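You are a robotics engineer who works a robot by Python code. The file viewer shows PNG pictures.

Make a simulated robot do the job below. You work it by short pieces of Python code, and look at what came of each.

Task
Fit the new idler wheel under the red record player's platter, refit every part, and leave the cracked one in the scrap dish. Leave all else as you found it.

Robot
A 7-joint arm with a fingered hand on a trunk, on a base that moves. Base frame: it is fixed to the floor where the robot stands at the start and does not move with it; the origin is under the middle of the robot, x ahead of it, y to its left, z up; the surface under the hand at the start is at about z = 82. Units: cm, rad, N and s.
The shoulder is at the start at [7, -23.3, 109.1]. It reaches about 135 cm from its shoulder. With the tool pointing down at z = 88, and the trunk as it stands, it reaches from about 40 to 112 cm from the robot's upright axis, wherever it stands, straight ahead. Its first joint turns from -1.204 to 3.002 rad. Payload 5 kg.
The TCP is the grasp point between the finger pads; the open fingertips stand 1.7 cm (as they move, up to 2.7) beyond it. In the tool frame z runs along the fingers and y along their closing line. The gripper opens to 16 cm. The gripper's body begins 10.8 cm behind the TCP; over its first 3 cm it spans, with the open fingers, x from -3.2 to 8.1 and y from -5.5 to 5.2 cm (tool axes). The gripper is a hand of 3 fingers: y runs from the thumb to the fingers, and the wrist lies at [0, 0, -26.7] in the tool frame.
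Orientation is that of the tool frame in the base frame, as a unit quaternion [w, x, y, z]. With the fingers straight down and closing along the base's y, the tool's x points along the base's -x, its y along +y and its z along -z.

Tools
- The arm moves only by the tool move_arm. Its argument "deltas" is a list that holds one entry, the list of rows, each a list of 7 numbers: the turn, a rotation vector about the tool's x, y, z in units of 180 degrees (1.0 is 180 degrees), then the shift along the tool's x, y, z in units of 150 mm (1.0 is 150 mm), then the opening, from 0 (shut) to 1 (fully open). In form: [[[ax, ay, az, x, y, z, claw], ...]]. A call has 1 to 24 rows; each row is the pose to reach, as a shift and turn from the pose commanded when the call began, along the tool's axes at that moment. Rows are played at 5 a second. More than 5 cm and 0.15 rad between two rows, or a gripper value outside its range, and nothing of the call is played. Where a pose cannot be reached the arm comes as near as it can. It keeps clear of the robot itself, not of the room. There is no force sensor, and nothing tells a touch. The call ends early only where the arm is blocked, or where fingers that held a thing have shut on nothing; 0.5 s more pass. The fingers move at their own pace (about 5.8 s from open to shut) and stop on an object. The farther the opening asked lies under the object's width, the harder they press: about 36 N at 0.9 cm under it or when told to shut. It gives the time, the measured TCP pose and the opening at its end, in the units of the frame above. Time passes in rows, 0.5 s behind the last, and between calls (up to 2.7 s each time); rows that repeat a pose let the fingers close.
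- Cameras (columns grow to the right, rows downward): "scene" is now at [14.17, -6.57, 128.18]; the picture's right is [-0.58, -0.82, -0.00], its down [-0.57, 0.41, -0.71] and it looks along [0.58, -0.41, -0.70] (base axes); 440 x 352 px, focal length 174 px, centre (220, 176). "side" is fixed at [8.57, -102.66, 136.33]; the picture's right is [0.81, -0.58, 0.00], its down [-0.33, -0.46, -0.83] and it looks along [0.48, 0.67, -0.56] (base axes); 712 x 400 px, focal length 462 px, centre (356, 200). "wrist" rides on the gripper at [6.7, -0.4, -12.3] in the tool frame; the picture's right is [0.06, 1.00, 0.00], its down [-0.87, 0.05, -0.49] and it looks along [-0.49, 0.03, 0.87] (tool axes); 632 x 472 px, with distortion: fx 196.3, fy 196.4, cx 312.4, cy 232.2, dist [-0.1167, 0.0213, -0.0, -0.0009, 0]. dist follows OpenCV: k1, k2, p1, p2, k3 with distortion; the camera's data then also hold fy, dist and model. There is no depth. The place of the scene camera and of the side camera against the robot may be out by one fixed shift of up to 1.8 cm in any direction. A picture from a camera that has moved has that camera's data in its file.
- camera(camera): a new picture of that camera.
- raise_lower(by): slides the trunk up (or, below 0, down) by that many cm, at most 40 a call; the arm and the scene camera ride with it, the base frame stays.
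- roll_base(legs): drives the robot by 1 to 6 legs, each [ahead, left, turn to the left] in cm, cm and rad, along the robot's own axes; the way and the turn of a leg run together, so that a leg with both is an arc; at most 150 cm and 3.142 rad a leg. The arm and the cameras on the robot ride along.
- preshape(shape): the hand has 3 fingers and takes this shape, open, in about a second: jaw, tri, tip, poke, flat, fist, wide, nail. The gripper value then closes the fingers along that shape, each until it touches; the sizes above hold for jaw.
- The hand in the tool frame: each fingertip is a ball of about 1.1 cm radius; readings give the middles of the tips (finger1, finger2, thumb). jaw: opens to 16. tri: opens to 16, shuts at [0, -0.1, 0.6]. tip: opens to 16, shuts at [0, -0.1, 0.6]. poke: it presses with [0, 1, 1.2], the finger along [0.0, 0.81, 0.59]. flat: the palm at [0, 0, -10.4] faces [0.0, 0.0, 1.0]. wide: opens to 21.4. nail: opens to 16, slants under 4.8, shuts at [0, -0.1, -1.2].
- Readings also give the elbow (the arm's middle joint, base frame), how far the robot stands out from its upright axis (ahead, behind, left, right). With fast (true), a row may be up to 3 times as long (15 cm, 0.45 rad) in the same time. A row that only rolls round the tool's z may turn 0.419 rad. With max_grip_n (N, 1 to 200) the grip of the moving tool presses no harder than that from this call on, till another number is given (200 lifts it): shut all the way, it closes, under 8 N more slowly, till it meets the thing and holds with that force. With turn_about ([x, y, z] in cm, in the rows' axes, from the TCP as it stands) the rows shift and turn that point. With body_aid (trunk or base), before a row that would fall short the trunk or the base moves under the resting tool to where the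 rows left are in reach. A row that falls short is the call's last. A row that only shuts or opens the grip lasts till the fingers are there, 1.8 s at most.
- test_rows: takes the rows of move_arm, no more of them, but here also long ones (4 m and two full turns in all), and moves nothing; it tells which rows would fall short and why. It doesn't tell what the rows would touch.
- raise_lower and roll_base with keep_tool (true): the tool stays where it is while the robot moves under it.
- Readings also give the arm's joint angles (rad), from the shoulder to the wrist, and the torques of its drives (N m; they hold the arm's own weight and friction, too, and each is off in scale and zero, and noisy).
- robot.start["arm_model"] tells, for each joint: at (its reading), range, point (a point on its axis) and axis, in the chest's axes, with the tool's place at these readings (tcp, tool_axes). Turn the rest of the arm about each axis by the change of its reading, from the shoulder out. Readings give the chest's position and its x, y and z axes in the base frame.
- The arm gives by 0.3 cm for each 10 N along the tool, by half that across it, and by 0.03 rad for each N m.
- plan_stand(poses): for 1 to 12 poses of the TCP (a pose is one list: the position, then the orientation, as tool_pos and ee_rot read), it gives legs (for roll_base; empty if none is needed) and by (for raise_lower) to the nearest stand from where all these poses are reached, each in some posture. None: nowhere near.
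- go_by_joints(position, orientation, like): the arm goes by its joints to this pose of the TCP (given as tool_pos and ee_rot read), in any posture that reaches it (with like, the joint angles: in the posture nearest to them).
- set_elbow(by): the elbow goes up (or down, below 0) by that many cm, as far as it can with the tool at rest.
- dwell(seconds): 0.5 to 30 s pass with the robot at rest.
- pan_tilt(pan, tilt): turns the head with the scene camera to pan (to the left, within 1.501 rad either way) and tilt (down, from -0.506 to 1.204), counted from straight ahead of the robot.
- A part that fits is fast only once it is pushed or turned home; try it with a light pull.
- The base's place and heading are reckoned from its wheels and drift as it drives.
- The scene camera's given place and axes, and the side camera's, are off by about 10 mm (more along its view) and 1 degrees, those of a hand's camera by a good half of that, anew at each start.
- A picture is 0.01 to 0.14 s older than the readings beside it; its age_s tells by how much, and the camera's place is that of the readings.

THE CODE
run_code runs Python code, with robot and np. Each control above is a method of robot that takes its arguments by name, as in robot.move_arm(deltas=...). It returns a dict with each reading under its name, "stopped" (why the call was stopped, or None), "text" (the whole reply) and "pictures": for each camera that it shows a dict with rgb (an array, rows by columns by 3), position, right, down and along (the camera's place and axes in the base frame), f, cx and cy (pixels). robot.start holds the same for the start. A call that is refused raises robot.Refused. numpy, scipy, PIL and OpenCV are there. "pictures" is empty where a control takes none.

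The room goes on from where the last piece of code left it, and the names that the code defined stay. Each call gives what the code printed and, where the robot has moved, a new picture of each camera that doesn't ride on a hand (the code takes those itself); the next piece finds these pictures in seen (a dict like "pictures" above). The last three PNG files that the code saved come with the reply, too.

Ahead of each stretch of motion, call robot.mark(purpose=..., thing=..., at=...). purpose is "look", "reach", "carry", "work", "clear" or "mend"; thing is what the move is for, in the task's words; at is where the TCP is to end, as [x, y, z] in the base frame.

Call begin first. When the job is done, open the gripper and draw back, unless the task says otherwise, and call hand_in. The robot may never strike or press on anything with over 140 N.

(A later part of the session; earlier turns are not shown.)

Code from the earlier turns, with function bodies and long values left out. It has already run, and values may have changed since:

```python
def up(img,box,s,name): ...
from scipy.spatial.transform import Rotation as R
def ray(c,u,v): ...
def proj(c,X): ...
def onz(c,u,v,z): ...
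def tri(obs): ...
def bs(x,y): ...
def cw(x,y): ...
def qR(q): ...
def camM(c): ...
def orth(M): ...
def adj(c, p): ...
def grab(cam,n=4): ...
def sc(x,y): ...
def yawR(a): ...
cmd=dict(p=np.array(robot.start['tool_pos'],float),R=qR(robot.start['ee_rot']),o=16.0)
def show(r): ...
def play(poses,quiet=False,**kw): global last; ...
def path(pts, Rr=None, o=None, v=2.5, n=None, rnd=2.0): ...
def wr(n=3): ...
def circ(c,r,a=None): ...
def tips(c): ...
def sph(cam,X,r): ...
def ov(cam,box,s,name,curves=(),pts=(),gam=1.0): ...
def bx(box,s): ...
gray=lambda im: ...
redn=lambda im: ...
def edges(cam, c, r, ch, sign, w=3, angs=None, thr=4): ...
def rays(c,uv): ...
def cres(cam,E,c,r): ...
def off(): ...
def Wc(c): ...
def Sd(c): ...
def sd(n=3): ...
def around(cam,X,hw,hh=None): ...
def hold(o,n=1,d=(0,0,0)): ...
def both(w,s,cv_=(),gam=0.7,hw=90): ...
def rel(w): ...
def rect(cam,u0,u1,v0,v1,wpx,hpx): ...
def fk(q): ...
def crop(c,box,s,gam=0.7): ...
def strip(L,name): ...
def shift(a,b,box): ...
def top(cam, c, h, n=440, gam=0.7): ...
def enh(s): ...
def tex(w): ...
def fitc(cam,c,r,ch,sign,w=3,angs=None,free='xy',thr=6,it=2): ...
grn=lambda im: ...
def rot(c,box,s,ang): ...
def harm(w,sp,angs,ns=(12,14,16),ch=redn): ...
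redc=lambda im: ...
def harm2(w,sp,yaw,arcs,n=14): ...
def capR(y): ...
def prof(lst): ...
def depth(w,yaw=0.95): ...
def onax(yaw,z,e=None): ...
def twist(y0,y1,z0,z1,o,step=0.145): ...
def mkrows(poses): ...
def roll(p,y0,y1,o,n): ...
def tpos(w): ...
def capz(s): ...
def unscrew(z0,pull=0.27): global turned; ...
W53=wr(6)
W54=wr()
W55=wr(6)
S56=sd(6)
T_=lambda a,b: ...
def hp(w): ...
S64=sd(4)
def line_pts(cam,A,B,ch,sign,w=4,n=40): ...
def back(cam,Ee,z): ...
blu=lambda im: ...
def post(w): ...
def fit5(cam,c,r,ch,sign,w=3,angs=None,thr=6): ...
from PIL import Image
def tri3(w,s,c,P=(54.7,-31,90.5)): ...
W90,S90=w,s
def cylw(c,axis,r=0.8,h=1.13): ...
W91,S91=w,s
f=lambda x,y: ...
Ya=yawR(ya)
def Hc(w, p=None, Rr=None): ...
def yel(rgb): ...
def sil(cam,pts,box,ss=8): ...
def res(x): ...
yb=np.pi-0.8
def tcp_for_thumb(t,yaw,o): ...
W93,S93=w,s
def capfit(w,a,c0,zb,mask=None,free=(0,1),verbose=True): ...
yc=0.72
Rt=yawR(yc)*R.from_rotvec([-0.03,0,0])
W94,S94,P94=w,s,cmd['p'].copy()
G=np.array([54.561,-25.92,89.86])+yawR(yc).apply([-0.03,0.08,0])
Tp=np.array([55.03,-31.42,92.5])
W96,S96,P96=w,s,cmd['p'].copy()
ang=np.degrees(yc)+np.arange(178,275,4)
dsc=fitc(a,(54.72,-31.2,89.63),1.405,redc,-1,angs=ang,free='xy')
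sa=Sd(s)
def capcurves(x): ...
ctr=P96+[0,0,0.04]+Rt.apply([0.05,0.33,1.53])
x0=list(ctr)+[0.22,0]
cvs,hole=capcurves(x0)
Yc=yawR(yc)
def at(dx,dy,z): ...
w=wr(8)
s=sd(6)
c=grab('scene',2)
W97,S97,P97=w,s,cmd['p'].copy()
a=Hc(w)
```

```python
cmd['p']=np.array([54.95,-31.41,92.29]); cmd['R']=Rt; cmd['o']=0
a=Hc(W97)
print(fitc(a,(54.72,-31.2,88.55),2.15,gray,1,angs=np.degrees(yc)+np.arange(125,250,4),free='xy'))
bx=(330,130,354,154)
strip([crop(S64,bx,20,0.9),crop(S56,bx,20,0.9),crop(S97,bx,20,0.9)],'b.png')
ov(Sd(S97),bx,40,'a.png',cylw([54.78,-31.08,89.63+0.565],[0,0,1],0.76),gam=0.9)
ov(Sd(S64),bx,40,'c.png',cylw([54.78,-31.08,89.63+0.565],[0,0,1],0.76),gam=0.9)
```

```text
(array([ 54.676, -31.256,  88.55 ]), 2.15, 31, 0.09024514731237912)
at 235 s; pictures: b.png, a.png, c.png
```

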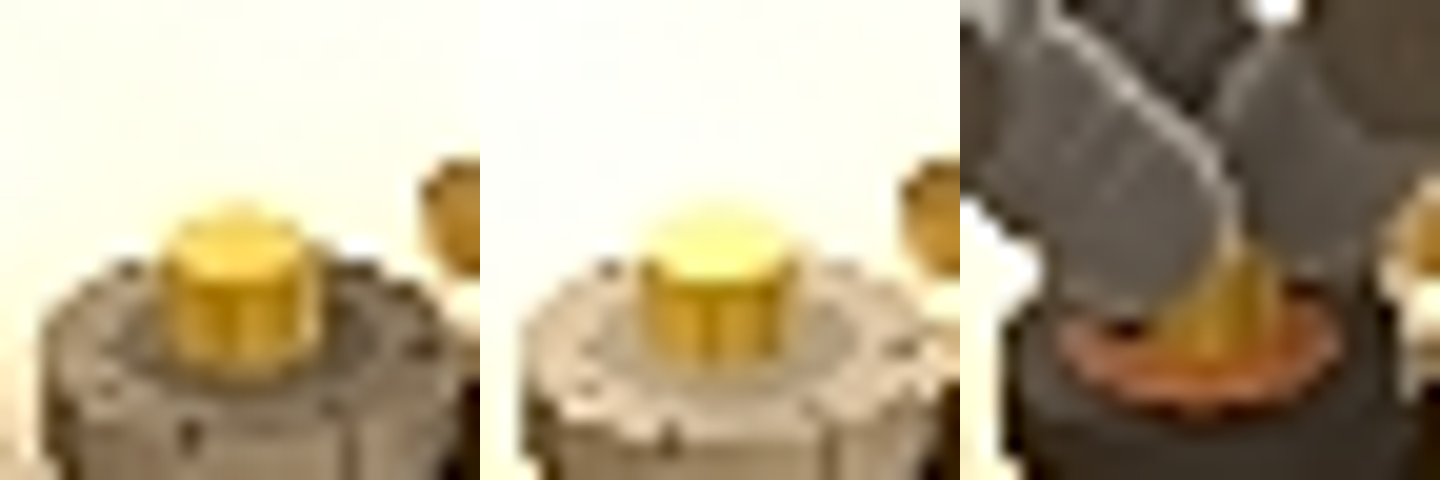

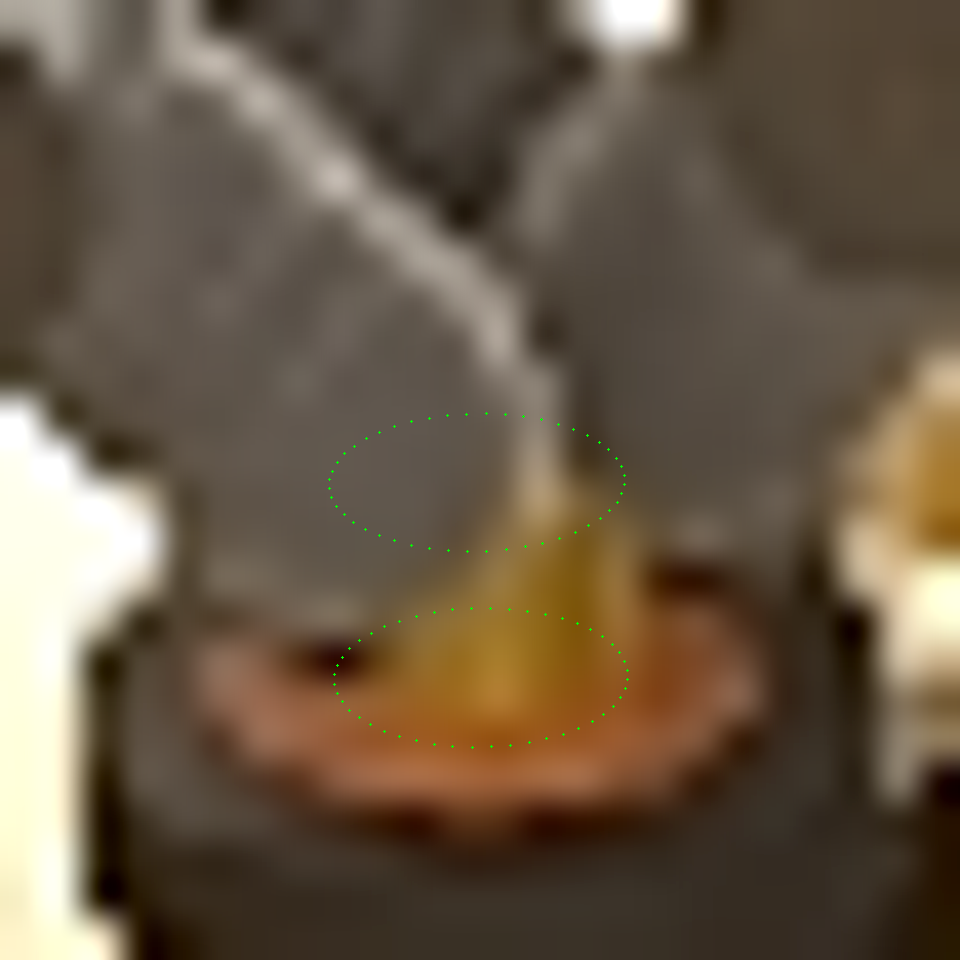

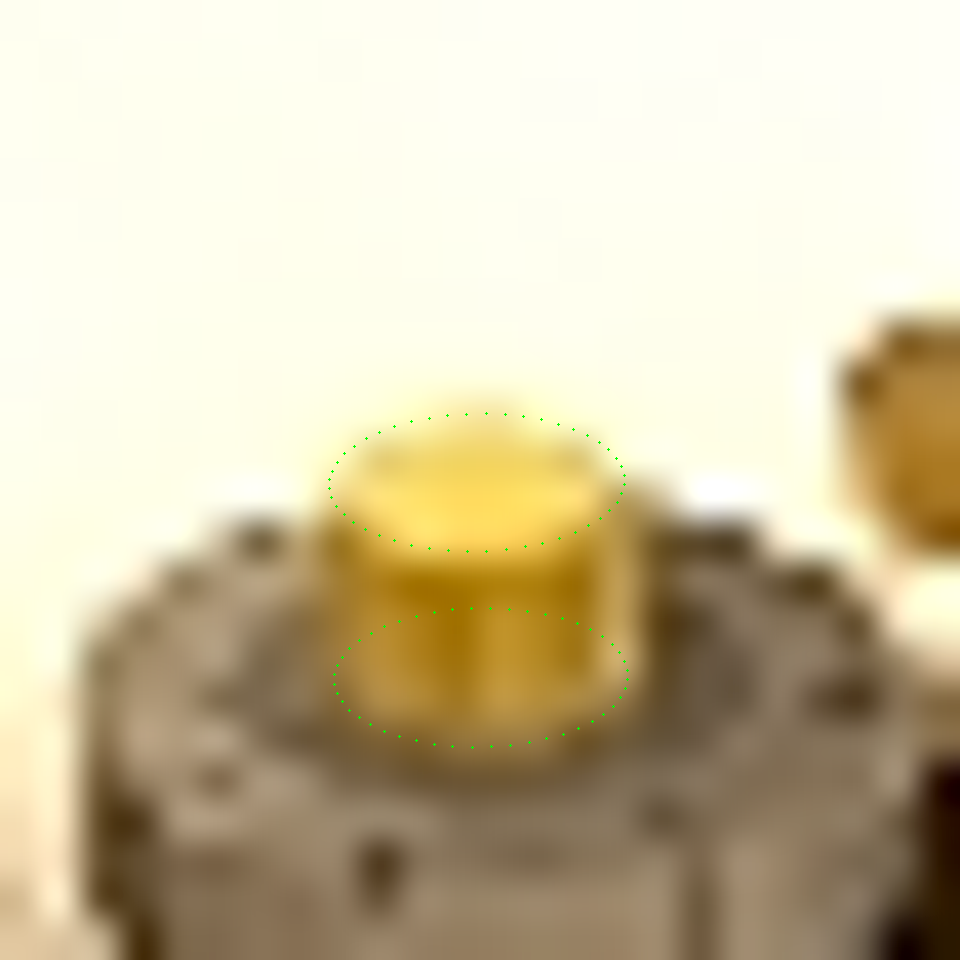

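```python
Pp=np.array([54.70,-31.17,0])+Yc.apply([0,1.0,0])
def pz(z): return np.array([Pp[0],Pp[1],z])
robot.mark(purpose='work',thing='yellow cap',at=[float(v) for v in pz(91.6)])
p0=cmd['p'].copy()
play([(p0+[-0.05,0.05,0.45],Rt,0),((p0+pz(p0[2]))/2+[0,0,0.7],Rt,0),(pz(92.85),Rt,0),(pz(92.55),Rt,0),(pz(92.25),Rt,0),(pz(91.95),Rt,0),(pz(91.65),Rt,0)],max_grip_n=30)
w=wr(6); s=sd(8); c=grab('scene',2)
W98,S98,P98=w,s,cmd['p'].copy()
print(hp(w),cmd['p'])
tri3(w,s,c)
strip([crop(S64,bx,20,0.9),crop(S97,bx,20,0.9),crop(S98,bx,20,0.9)],'b.png')
```

```text
{'stopped': None, 'time': 237.3, 'tool_pos': [54.16, -30.59, 92.39], 'ee_rot': [-0.005, -0.352, 0.936, 0.01], 'opening': 0.0, 'fingertips': [[1.51, 0.53, 0.52], [-1.42, 0.52, 0.52], [-0.05, -0.4, 0.25]], 'joint angles': [2.471, 0.927, -2.217, 2.325, -1.306, 0.461, 0.571], 'joint torques': [21.49, -18.39, 7.52, -1.81, 2.08, 0.42, 0.06], 'chest position': [0.28, -0.4, 108.88]}
[ 54.131 -30.543  92.316] [ 54.041 -30.418  91.65 ]
(310, 118, 370, 166) (187, 140, 227, 172)
at 237 s; pictures: scene, side, a.png, c.png, b.png
```

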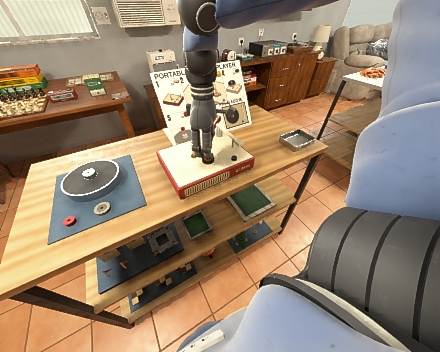

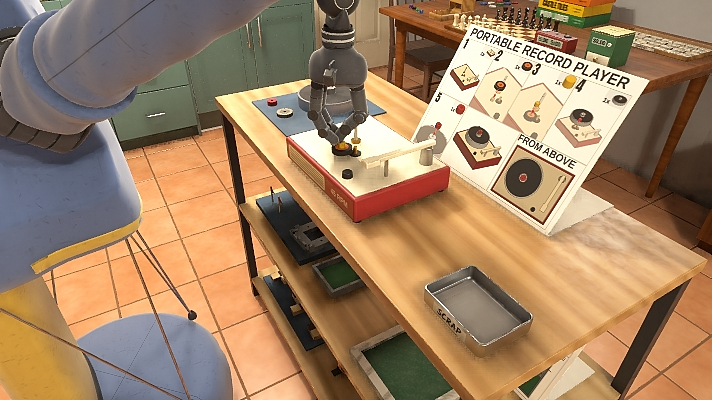

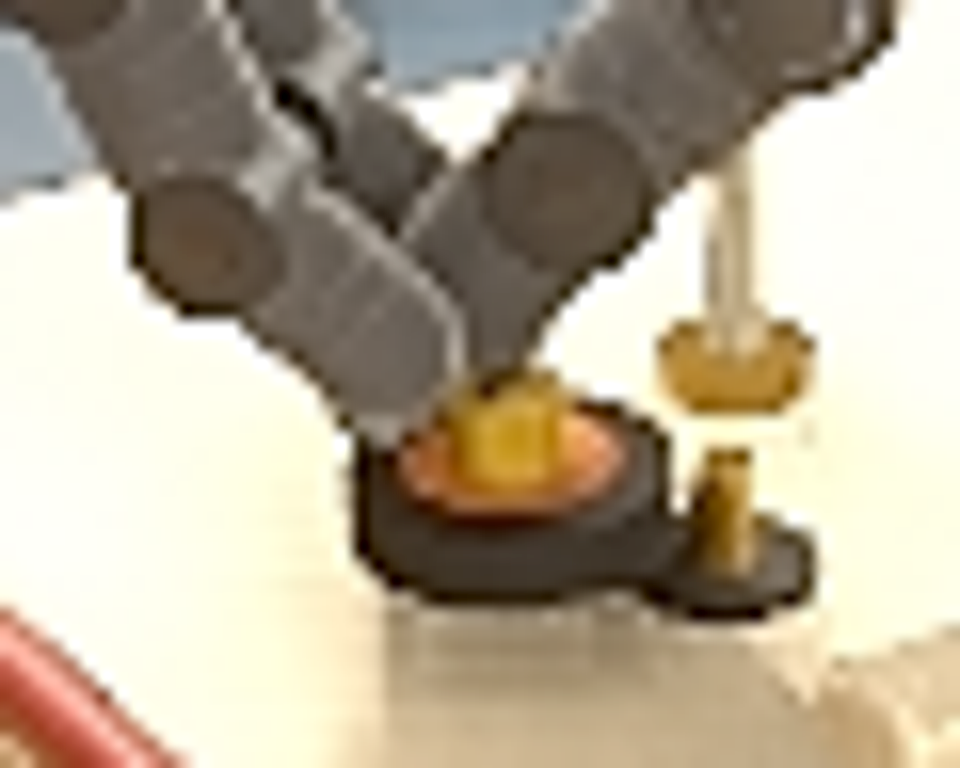

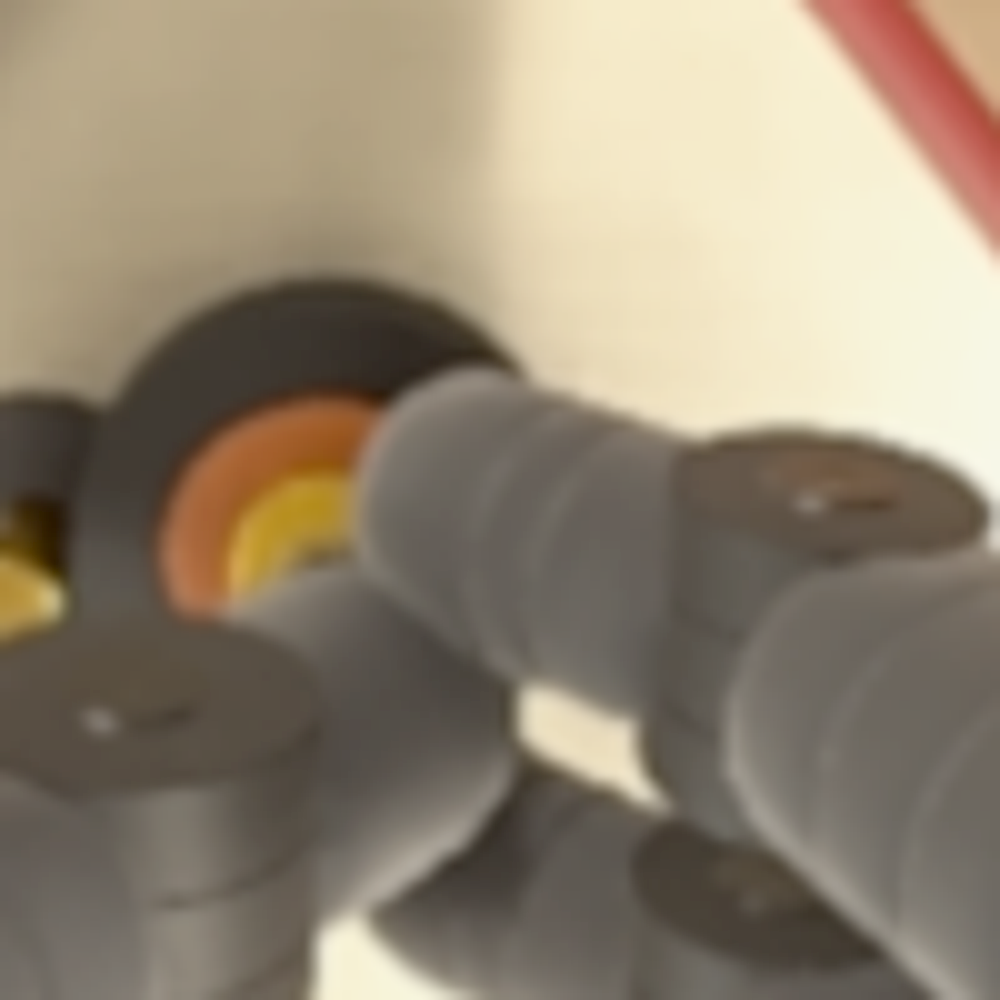

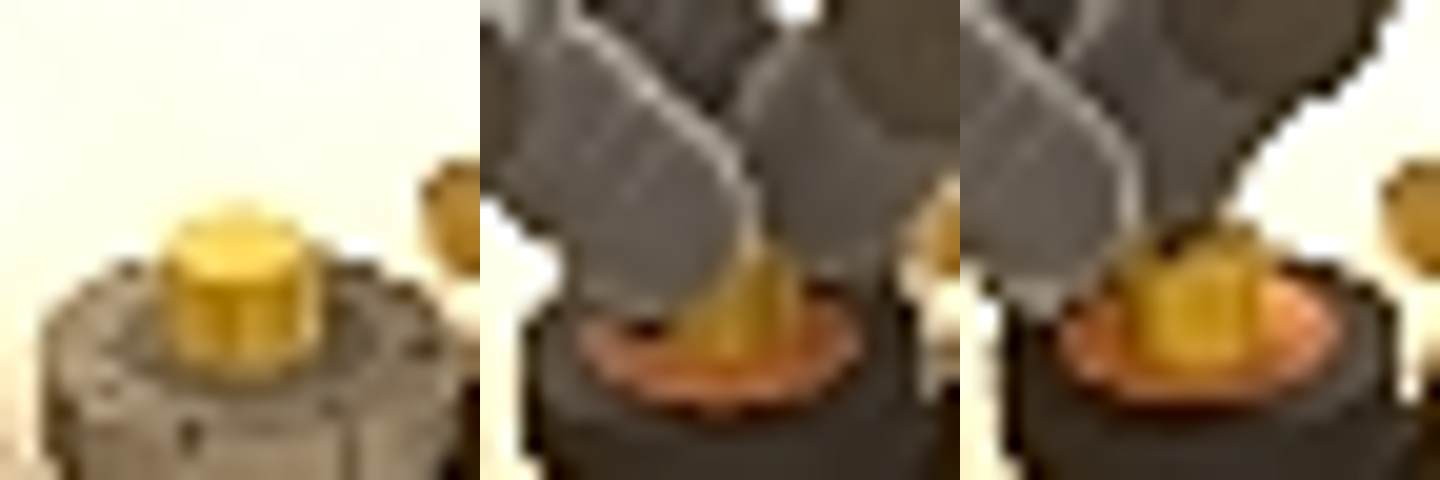

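```python
Q=np.array([54.70,-31.17,91.5])-Yc.apply([0,0.33,0])
robot.mark(purpose='work',thing='yellow cap',at=[float(v) for v in Q+[0,0,0.45]])
play([(pz(91.5),Rt,0),(pz(91.9),Rt,0),(pz(92.6),Rt,0),(pz(93.0),Rt,0.6),((pz(93.1)+Q+[0,0,1.6])/2,Rt,1.4),(Q+[0,0,1.45],Rt,1.9),(Q+[0,0,1.3],Rt,1.9)])
w=wr(8); s=sd(10)
W99,S99,P99=w,s,cmd['p'].copy()
a=Hc(w)
dsc=fitc(a,(54.72,-31.2,89.63),1.405,redc,-1,angs=np.degrees(yc)+np.r_[np.arange(170,400,4)],free='xy'); print(dsc)
ft=fitc(a,(54.72,-31.2,90.76),0.755,grn,-1,angs=np.degrees(yc)+np.arange(-100,80,6),free='xy'); print(ft, Yc.inv().apply(ft[0]-dsc[0]))
tri3(w,s,c)
strip([crop(S64,bx,20,0.9),crop(S56,bx,20,0.9),crop(S99,bx,20,0.9)],'b.png')
```

```text
{'stopped': None, 'time': 239.2, 'tool_pos': [55.01, -31.41, 92.77], 'ee_rot': [-0.008, -0.352, 0.936, 0.013], 'opening': 2.22, 'fingertips': [[1.58, 2.19, 0.66], [-1.51, 2.19, 0.71], [-0.03, -2.35, 0.59]], 'joint angles': [2.484, 0.934, -2.232, 2.302, -1.314, 0.473, 0.534], 'joint torques': [31.53, -18.06, 15.01, -7.11, 0.31, -0.01, 0.31], 'chest position': [0.36, -0.48, 109.11]}
(array([ 54.739, -31.25 ,  89.63 ]), 1.405, 58, 0.09222422904981753)
(array([ 54.794, -31.199,  90.76 ]), 0.755, 30, 0.1794645278629443) [-0.075  0.001 -1.13 ]
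(310, 118, 370, 166) (187, 140, 227, 172)
at 239 s; pictures: scene, side, a.png, c.png, b.png
```

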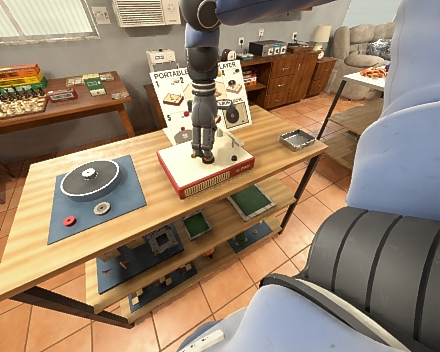

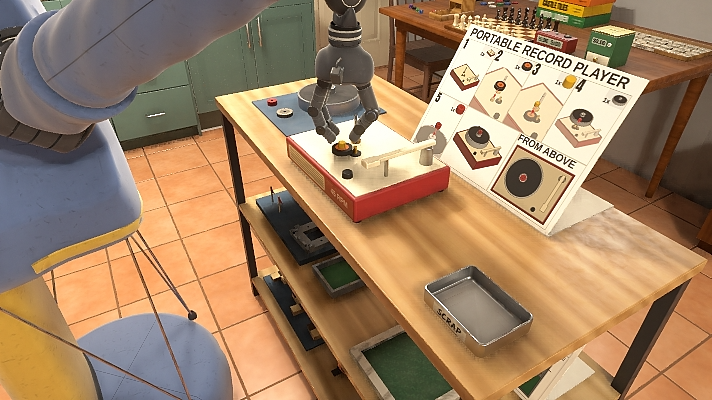

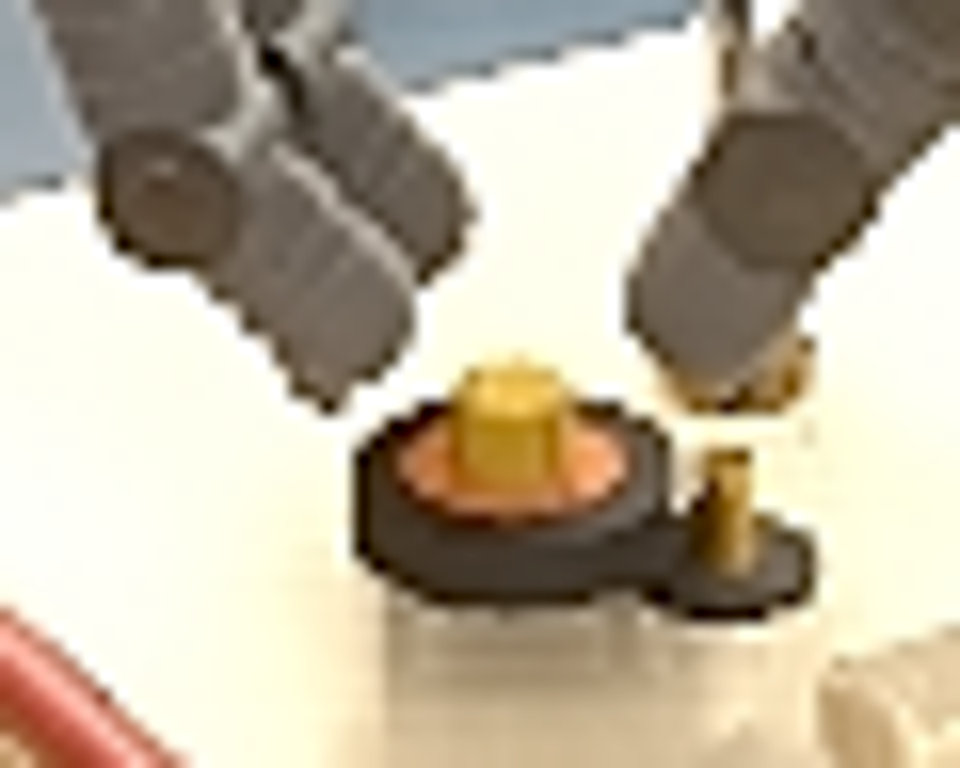

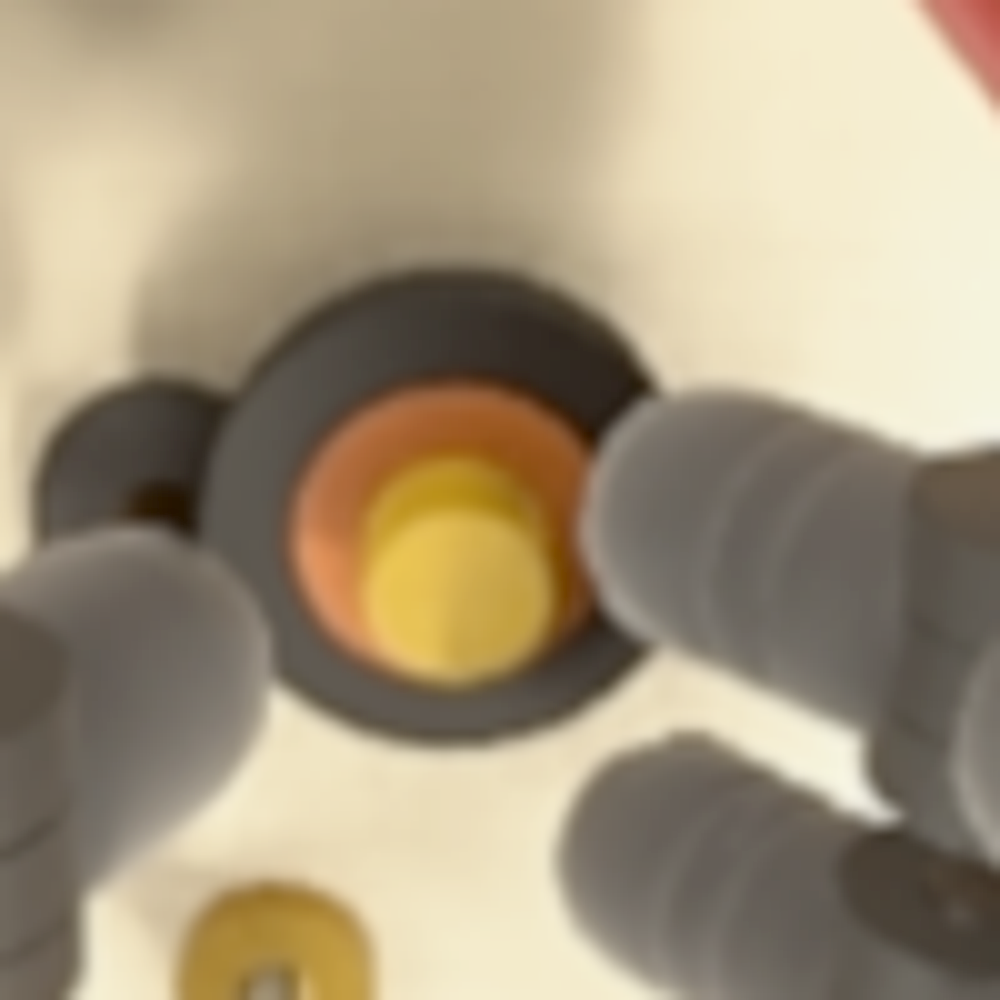

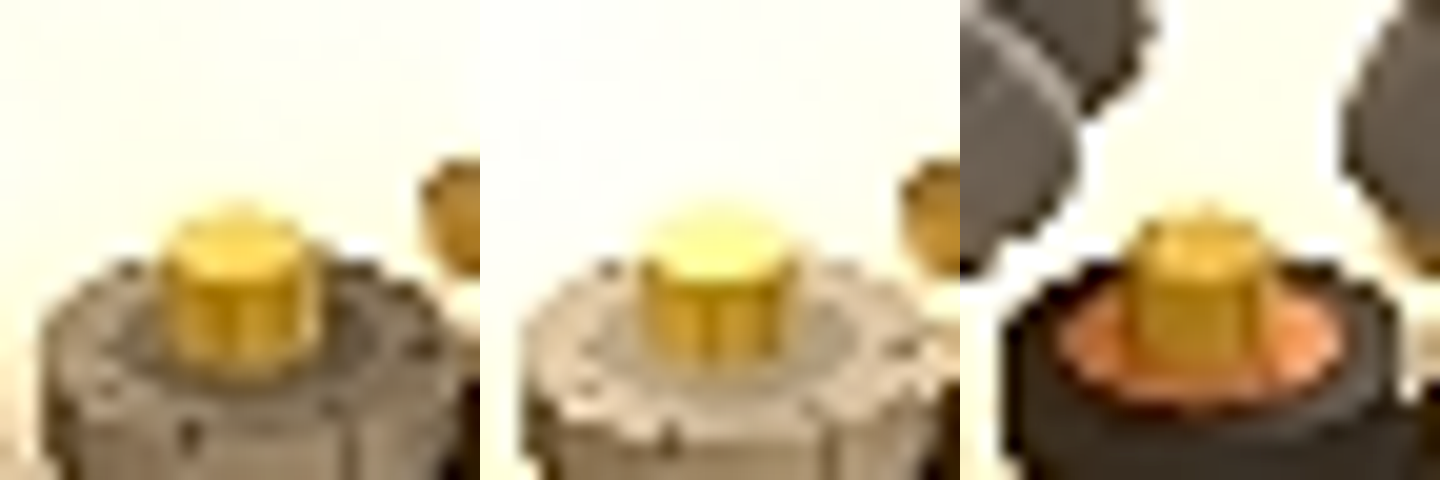

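```python
Q=np.array([54.99,-31.45,91.5])
play([(Q+[0,0,0.7],Rt,1.5),(Q+[0,0,0.2],Rt,1.3),(Q,Rt,1.3),(Q,Rt,0),(Q+[0,0,0.25],Rt,0),(Q+[0,0,0.45],Rt,0)],max_grip_n=3)
w=wr(6); s=sd(10)
W100,S100=w,s
tri3(w,s,c)
strip([crop(S64,bx,20,0.9),crop(S99,bx,20,0.9),crop(S100,bx,20,0.9)],'b.png')
```

```text
{'stopped': None, 'time': 241.9, 'tool_pos': [54.92, -31.37, 91.93], 'ee_rot': [-0.008, -0.352, 0.936, 0.013], 'opening': 0.03, 'fingertips': [[1.48, 0.99, 0.61], [-1.51, 0.67, 0.5], [0.02, -1.17, 0.48]], 'joint angles': [2.466, 0.935, -2.231, 2.306, -1.309, 0.456, 0.538], 'joint torques': [30.74, -19.82, 15.7, -6.19, 0.62, 0.02, 0.25], 'chest position': [0.35, -0.5, 109.11]}
(310, 118, 370, 166) (187, 140, 227, 172)
at 242 s; pictures: scene, side, a.png, c.png, b.png
```

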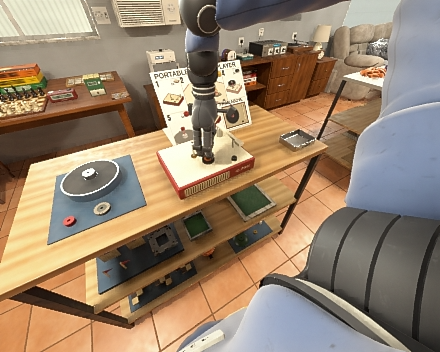

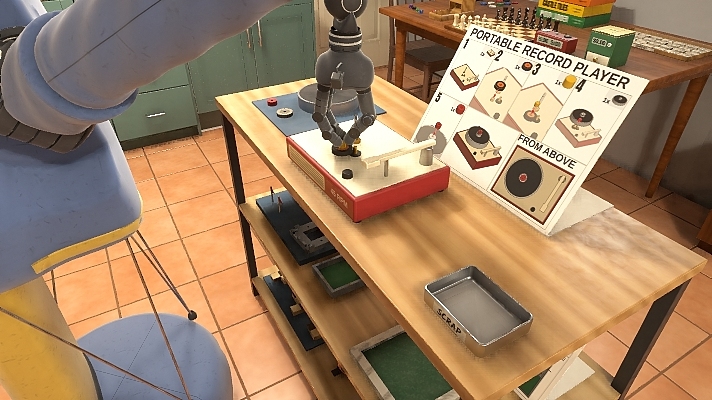

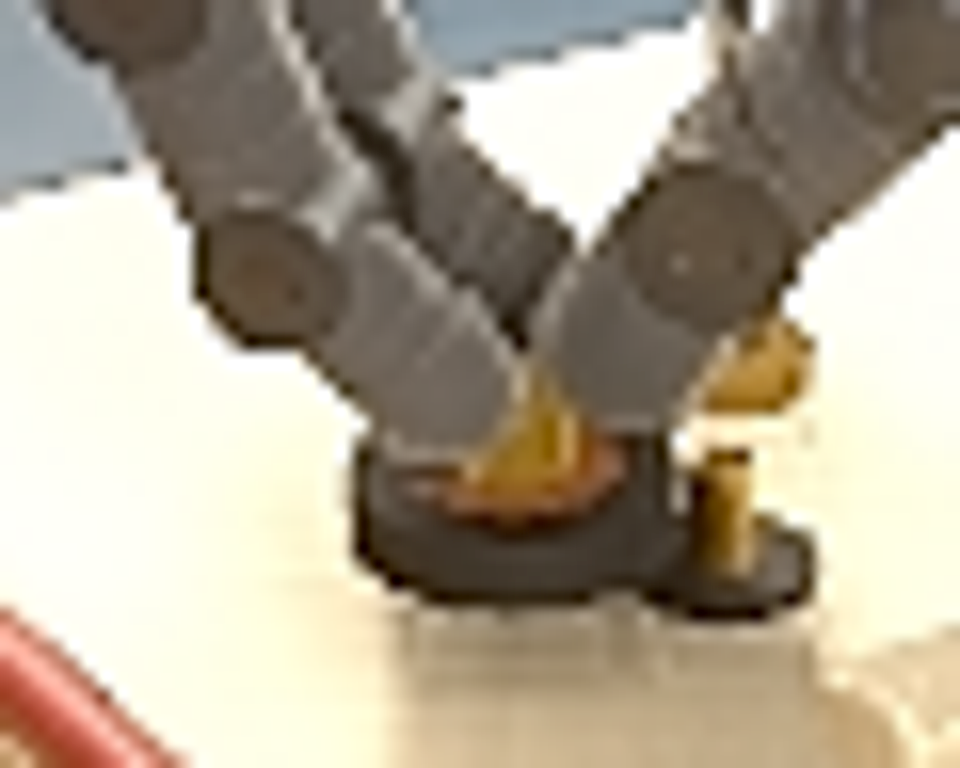

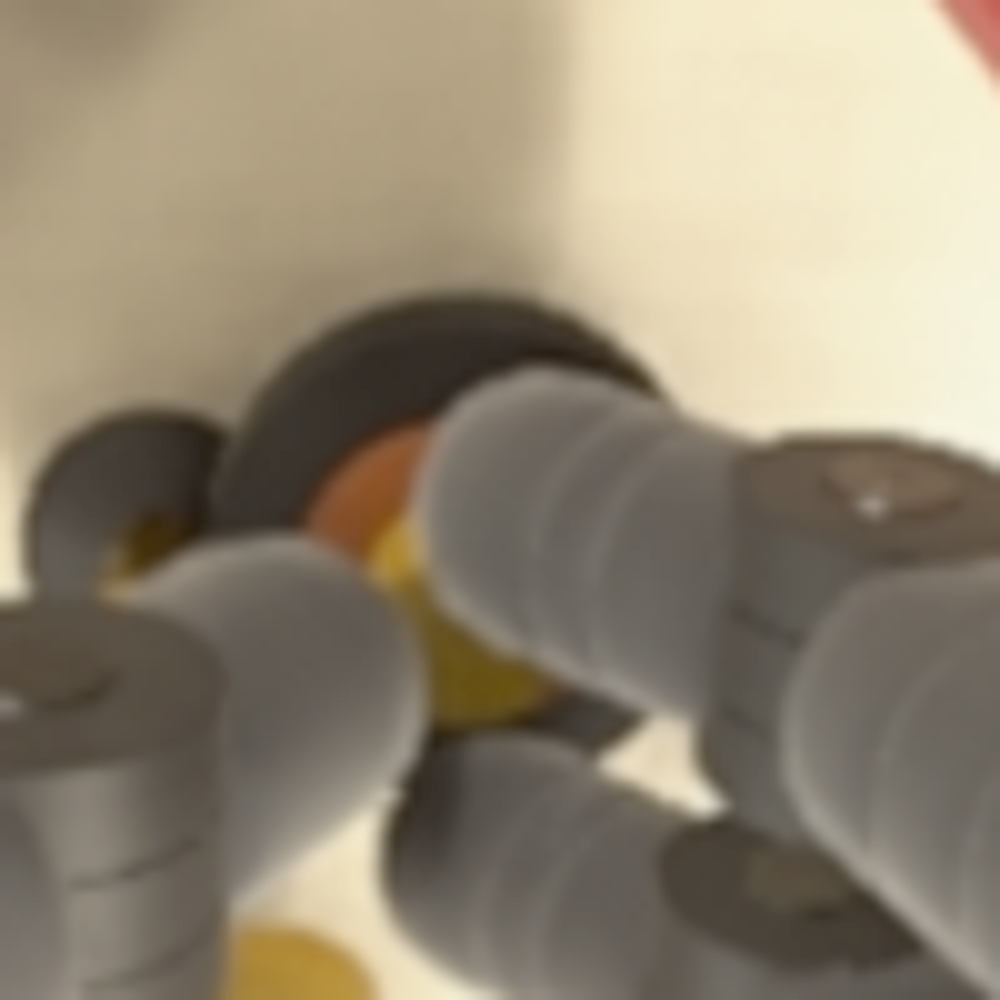

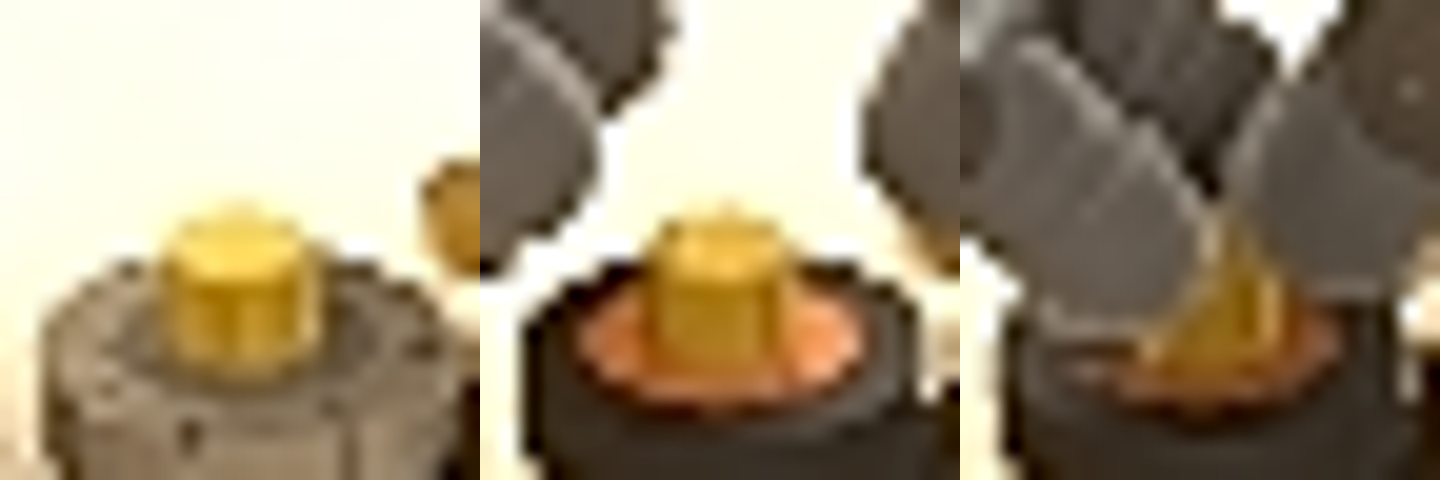

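```python
Y95=yawR(0.95)
robot.mark(purpose='reach',thing='platter',at=[73.93,4.44,85.0])
ps=path([(54.9,-31.3,98.0),(62,-14,98.5),(73.93,4.44,93.5),(73.93,4.44,90.5)],Y95,16,n=24,rnd=3)
play(ps,max_grip_n=16)
last=robot.preshape(shape='wide'); OMAX=21.4; cmd['o']=21.4; show(last)
w=wr(6); s=sd(10)
W101,S101,P101=w,s,cmd['p'].copy()
strip([crop(S64,bx,20,0.9),crop(S99,bx,20,0.9),crop(S101,bx,20,0.9)],'b.png')
Image.fromarray(w['rgb']).resize((1264,944),Image.LANCZOS).save('w_full.png')
```

```text
{'stopped': None, 'time': 247.1, 'tool_pos': [73.9, 4.45, 90.25], 'ee_rot': [-0.003, -0.456, 0.89, -0.003], 'opening': 15.92, 'fingertips': [[1.51, 9.03, 0.6], [-1.55, 8.96, 0.59], [-0.01, -9.22, 0.56]], 'joint angles': [2.19, 0.209, -2.08, 1.749, -1.114, 0.527, 0.557], 'joint torques': [52.75, 3.77, 16.44, -8.49, 0.11, -0.19, 0.12], 'chest position': [0.57, -0.27, 108.95]}
{'stopped': None, 'time': 248.0, 'tool_pos': [73.9, 4.43, 90.29], 'ee_rot': [-0.002, -0.456, 0.89, -0.002], 'opening': 21.18, 'fingertips': [[1.52, 11.79, -1.09], [-1.54, 11.76, -1.09], [0.02, -11.89, -1.52]], 'joint angles': [2.19, 0.211, -2.08, 1.749, -1.114, 0.527, 0.557], 'joint torques': [50.78, 4.02, 14.99, -8.97, 0.38, -0.05, 0.24], 'chest position': [0.56, -0.27, 108.95]}
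at 248 s; pictures: scene, side, b.png, w_full.png
```

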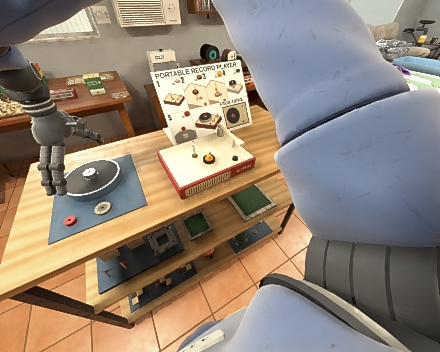

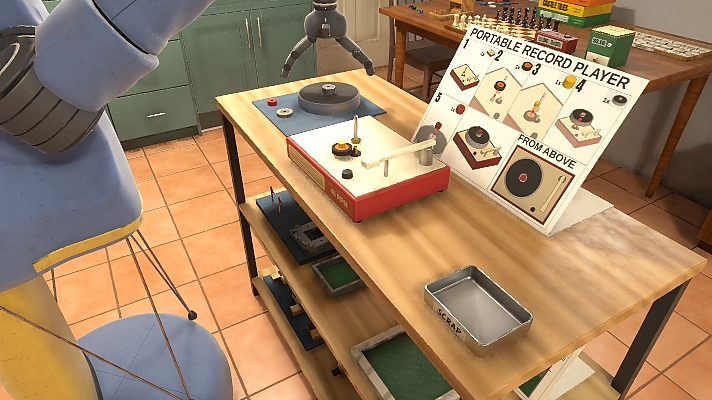

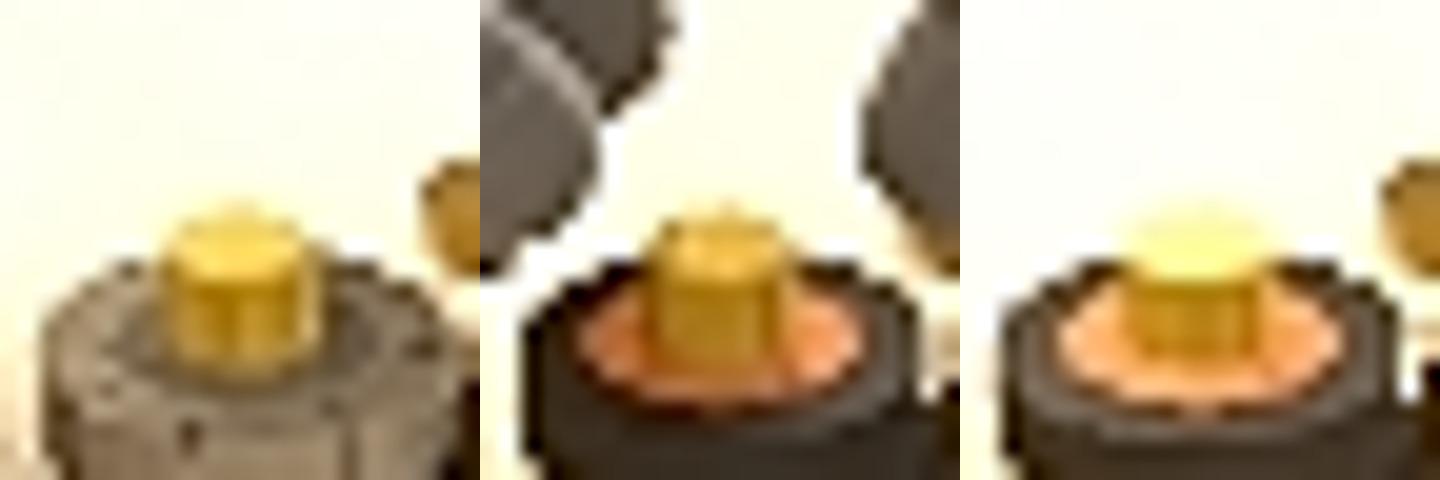

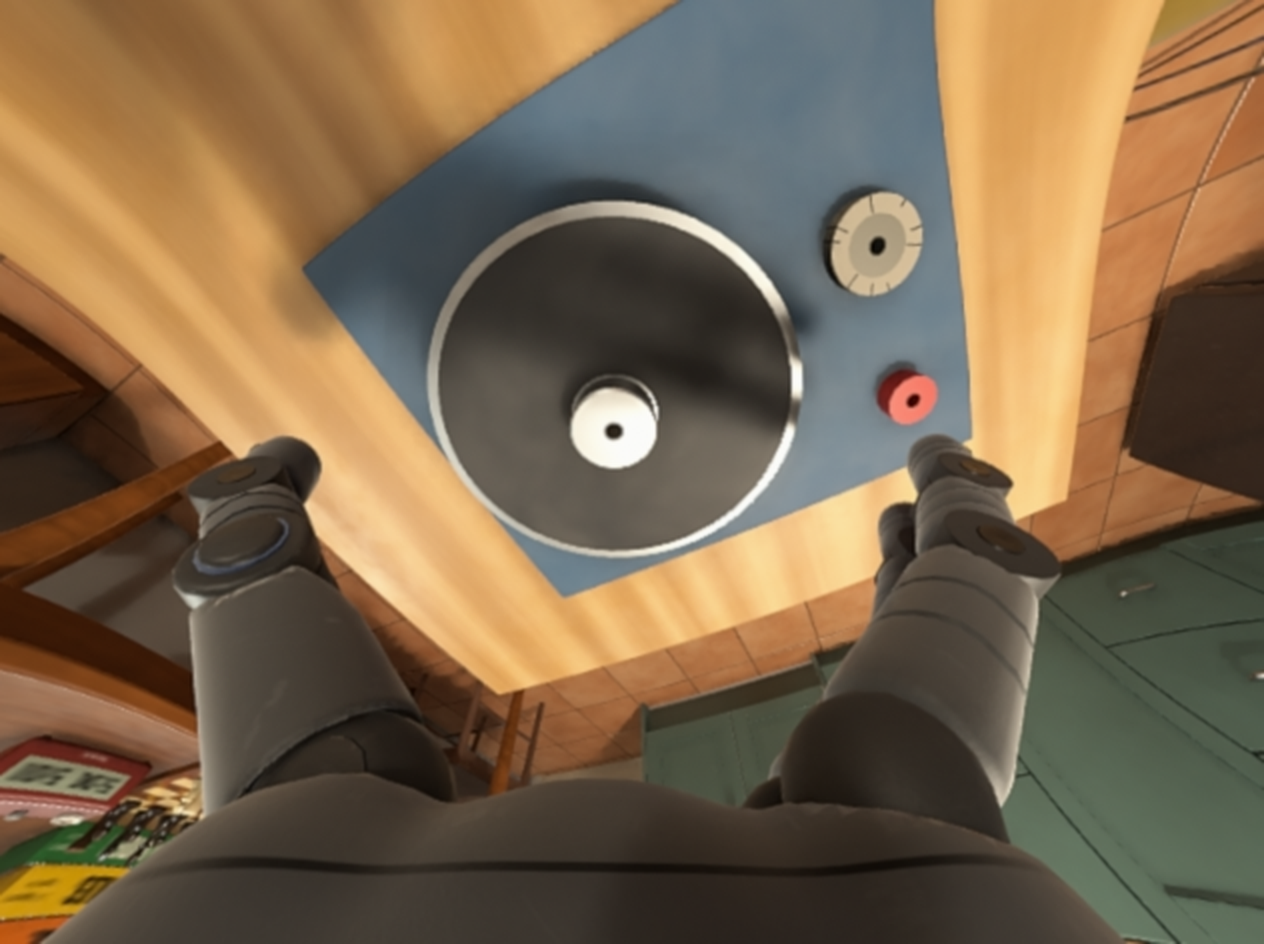

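```python
for nm,ww,Rr in [('94',W94,Rt),('96',W96,Rt),('97',W97,Rt),('99',W99,Rt),('100',W100,Rt),('101',W101,Y95),('90',W90,yawR(0.1)),('91',W91,Ya),('93',W93,yawR(yb)),('53',W53,Y95),('54',W54,Y95),('55',W55,Y95)]:
    print(nm,np.round((Rr.inv()*qR(ww['rd']['ee_rot'])).as_rotvec(),4),ww['rd']['tool_pos'],hp(ww),ww['rd']['opening'],ww['rd']['fingertips'])
a=Wc(w); f=fitc(a,(73.93,4.44,85.98),8.253,gray,1,free='xyz'); print(f,hp(w),f[0]-hp(w))
for ww in (W53,W54,W55):
    aa=Wc(ww); c0=hp(ww)+[0,0,0.85]
    try:
        f=fitc(aa,c0,8.253,gray,1,w=5,free='xyz'); print(f,qR(ww['rd']['ee_rot']).inv().apply(f[0]-hp(ww)))
    except Exception as e: print(e)
strip([W53['rgb'],W55['rgb']],'t.png')
```

```text
94 [-0.001  0.003  0.003] [54.56, -25.97, 90.54] [ 54.649 -25.917  90.606] 1.98 [[1.55, 1.98, 0.63], [-1.42, 2.01, 0.61], [0.01, -2.14, 0.54]]
96 [-0.003  0.003  0.003] [55.12, -31.47, 92.63] [ 55.151 -31.494  92.642] 0.45 [[1.5, 1.21, 0.58], [-1.49, 1.24, 0.58], [-0.07, -1.24, 0.36]]
97 [-0.001  0.003  0.001] [54.91, -31.43, 92.23] [ 54.98  -31.419  92.376] 0.0 [[1.52, 0.73, 0.62], [-1.52, 0.79, 0.56], [-0.01, -0.9, 0.38]]
99 [0.    0.006 0.001] [55.01, -31.41, 92.77] [ 54.886 -31.39   92.938] 2.22 [[1.58, 2.19, 0.66], [-1.51, 2.19, 0.71], [-0.03, -2.35, 0.59]]
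100 [0.    0.006 0.001] [54.92, -31.37, 91.93] [ 54.876 -31.24   91.928] 0.03 [[1.48, 0.99, 0.61], [-1.51, 0.67, 0.5], [0.02, -1.17, 0.48]]
101 [0.002 0.005 0.003] [73.9, 4.43, 90.29] [73.962  4.568 90.253] 21.18 [[1.52, 11.79, -1.09], [-1.54, 11.76, -1.09], [0.02, -11.89, -1.52]]
90 [ 0.002  0.    -0.002] [54.77, -31.52, 93.36] [ 54.658 -31.431  93.329] 4.02 [[1.57, 2.97, 0.62], [-1.48, 3.03, 0.61], [-0.03, -3.2, 0.47]]
91 [-0.002 -0.    -0.001] [54.61, -30.06, 92.92] [ 54.299 -30.051  92.881] 2.34 [[1.51, 2.13, 0.63], [-1.51, 2.19, 0.7], [0.04, -2.42, 0.5]]
93 [ 0.004 -0.002 -0.003] [53.01, -25.77, 91.5] [ 52.822 -25.578  91.549] 1.98 [[1.55, 1.98, 0.63], [-1.42, 2.01, 0.61], [0.01, -2.14, 0.54]]
53 [ 0.004  0.    -0.001] [60.24, -28.51, 90.72] [ 60.142 -28.392  90.798] 17.15 [[1.41, 9.6, 0.3], [-1.59, 9.57, 0.34], [-0.01, -9.73, 0.16]]
54 [ 0.004  0.    -0.001] [60.19, -28.53, 91.92] [ 60.192 -28.422  91.818] 16.95 [[1.41, 9.6, 0.3], [-1.59, 9.57, 0.34], [-0.04, -9.59, 0.21]]
55 [ 0.003 -0.001 -0.001] [60.13, -28.47, 98.33] [ 60.13  -28.43   98.335] 16.9 [[1.41, 9.6, 0.3], [-1.59, 9.57, 0.34], [-0.04, -9.59, 0.21]]
(array([74.054,  4.397, 85.92 ]), 8.253, 60, 0.08919877355251823) [73.962  4.568 90.253] [ 0.093 -0.171 -4.333]
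(array([ 60.122, -28.518,  91.65 ]), 8.253, 59, 0.11135315497234999) [ 0.114 -0.061 -0.852]
(array([ 60.106, -28.497,  92.592]), 8.253, 59, 0.08249315809548388) [ 0.111  0.023 -0.774]
(array([ 60.099, -28.519,  99.123]), 8.253, 59, 0.17835335506841402) [ 0.09  -0.028 -0.788]
at 248 s; pictures: t.png
```

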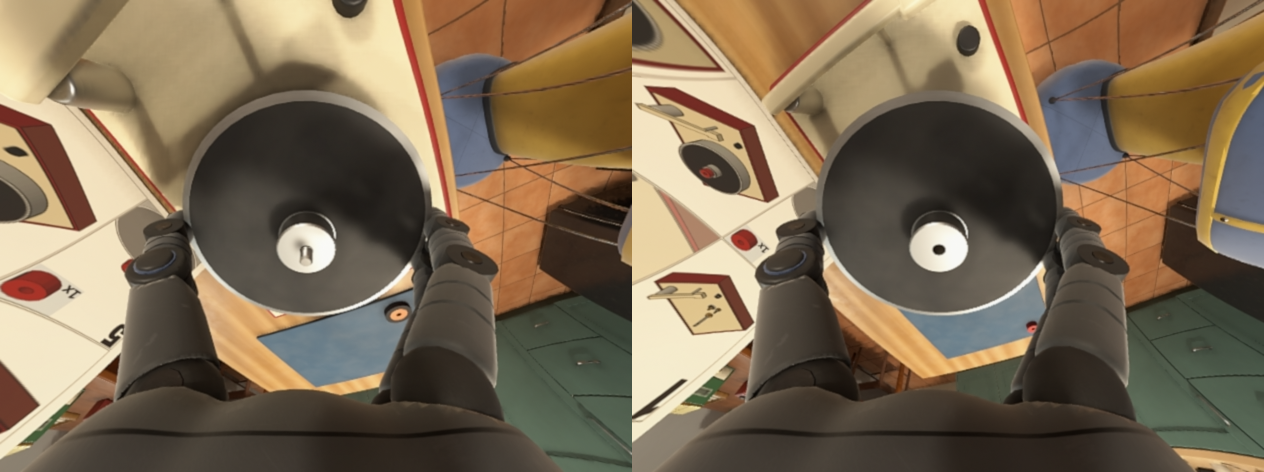

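```python
cmd['R']=Y95*R.from_rotvec([0.001,0.0045,0.002]); cmd['p']=np.array([73.92,4.48,90.28])
Gp=np.array([74.04,4.41,85.0])
robot.mark(purpose='reach',thing='platter',at=[float(v) for v in Gp])
ps=path([Gp],Y95,19.2,n=6)
play(ps+[(Gp,Y95,0)],max_grip_n=16)
w=wr(4); a=Wc(w); f=fit5(a,hp(w)+[0,0,0.9],8.253,gray,1,w=5); print(f,Y95.inv().apply(f[0][:3]-hp(w)))
W102=w
Image.fromarray(w['rgb']).resize((1264,944),Image.LANCZOS).save('w_full.png')
```

```text
{'stopped': None, 'time': 250.9, 'tool_pos': [74.0, 4.34, 85.02], 'ee_rot': [0.0, -0.457, 0.889, 0.002], 'opening': 17.36, 'fingertips': [[1.5, 9.52, 0.31], [-1.44, 9.55, 0.29], [-0.13, -9.68, 0.08]], 'joint angles': [2.124, 0.215, -2.093, 1.761, -1.087, 0.457, 0.565], 'joint torques': [51.2, 4.37, 15.38, -8.56, -0.26, -0.61, 0.12], 'chest position': [0.55, -0.26, 108.95]}
(array([73.961,  4.3  , 85.973,  0.003, -0.004]), 59, 0.007475983138217401) [ 0.145 -0.086 -0.729]
at 251 s; pictures: scene, side, w_full.png
```

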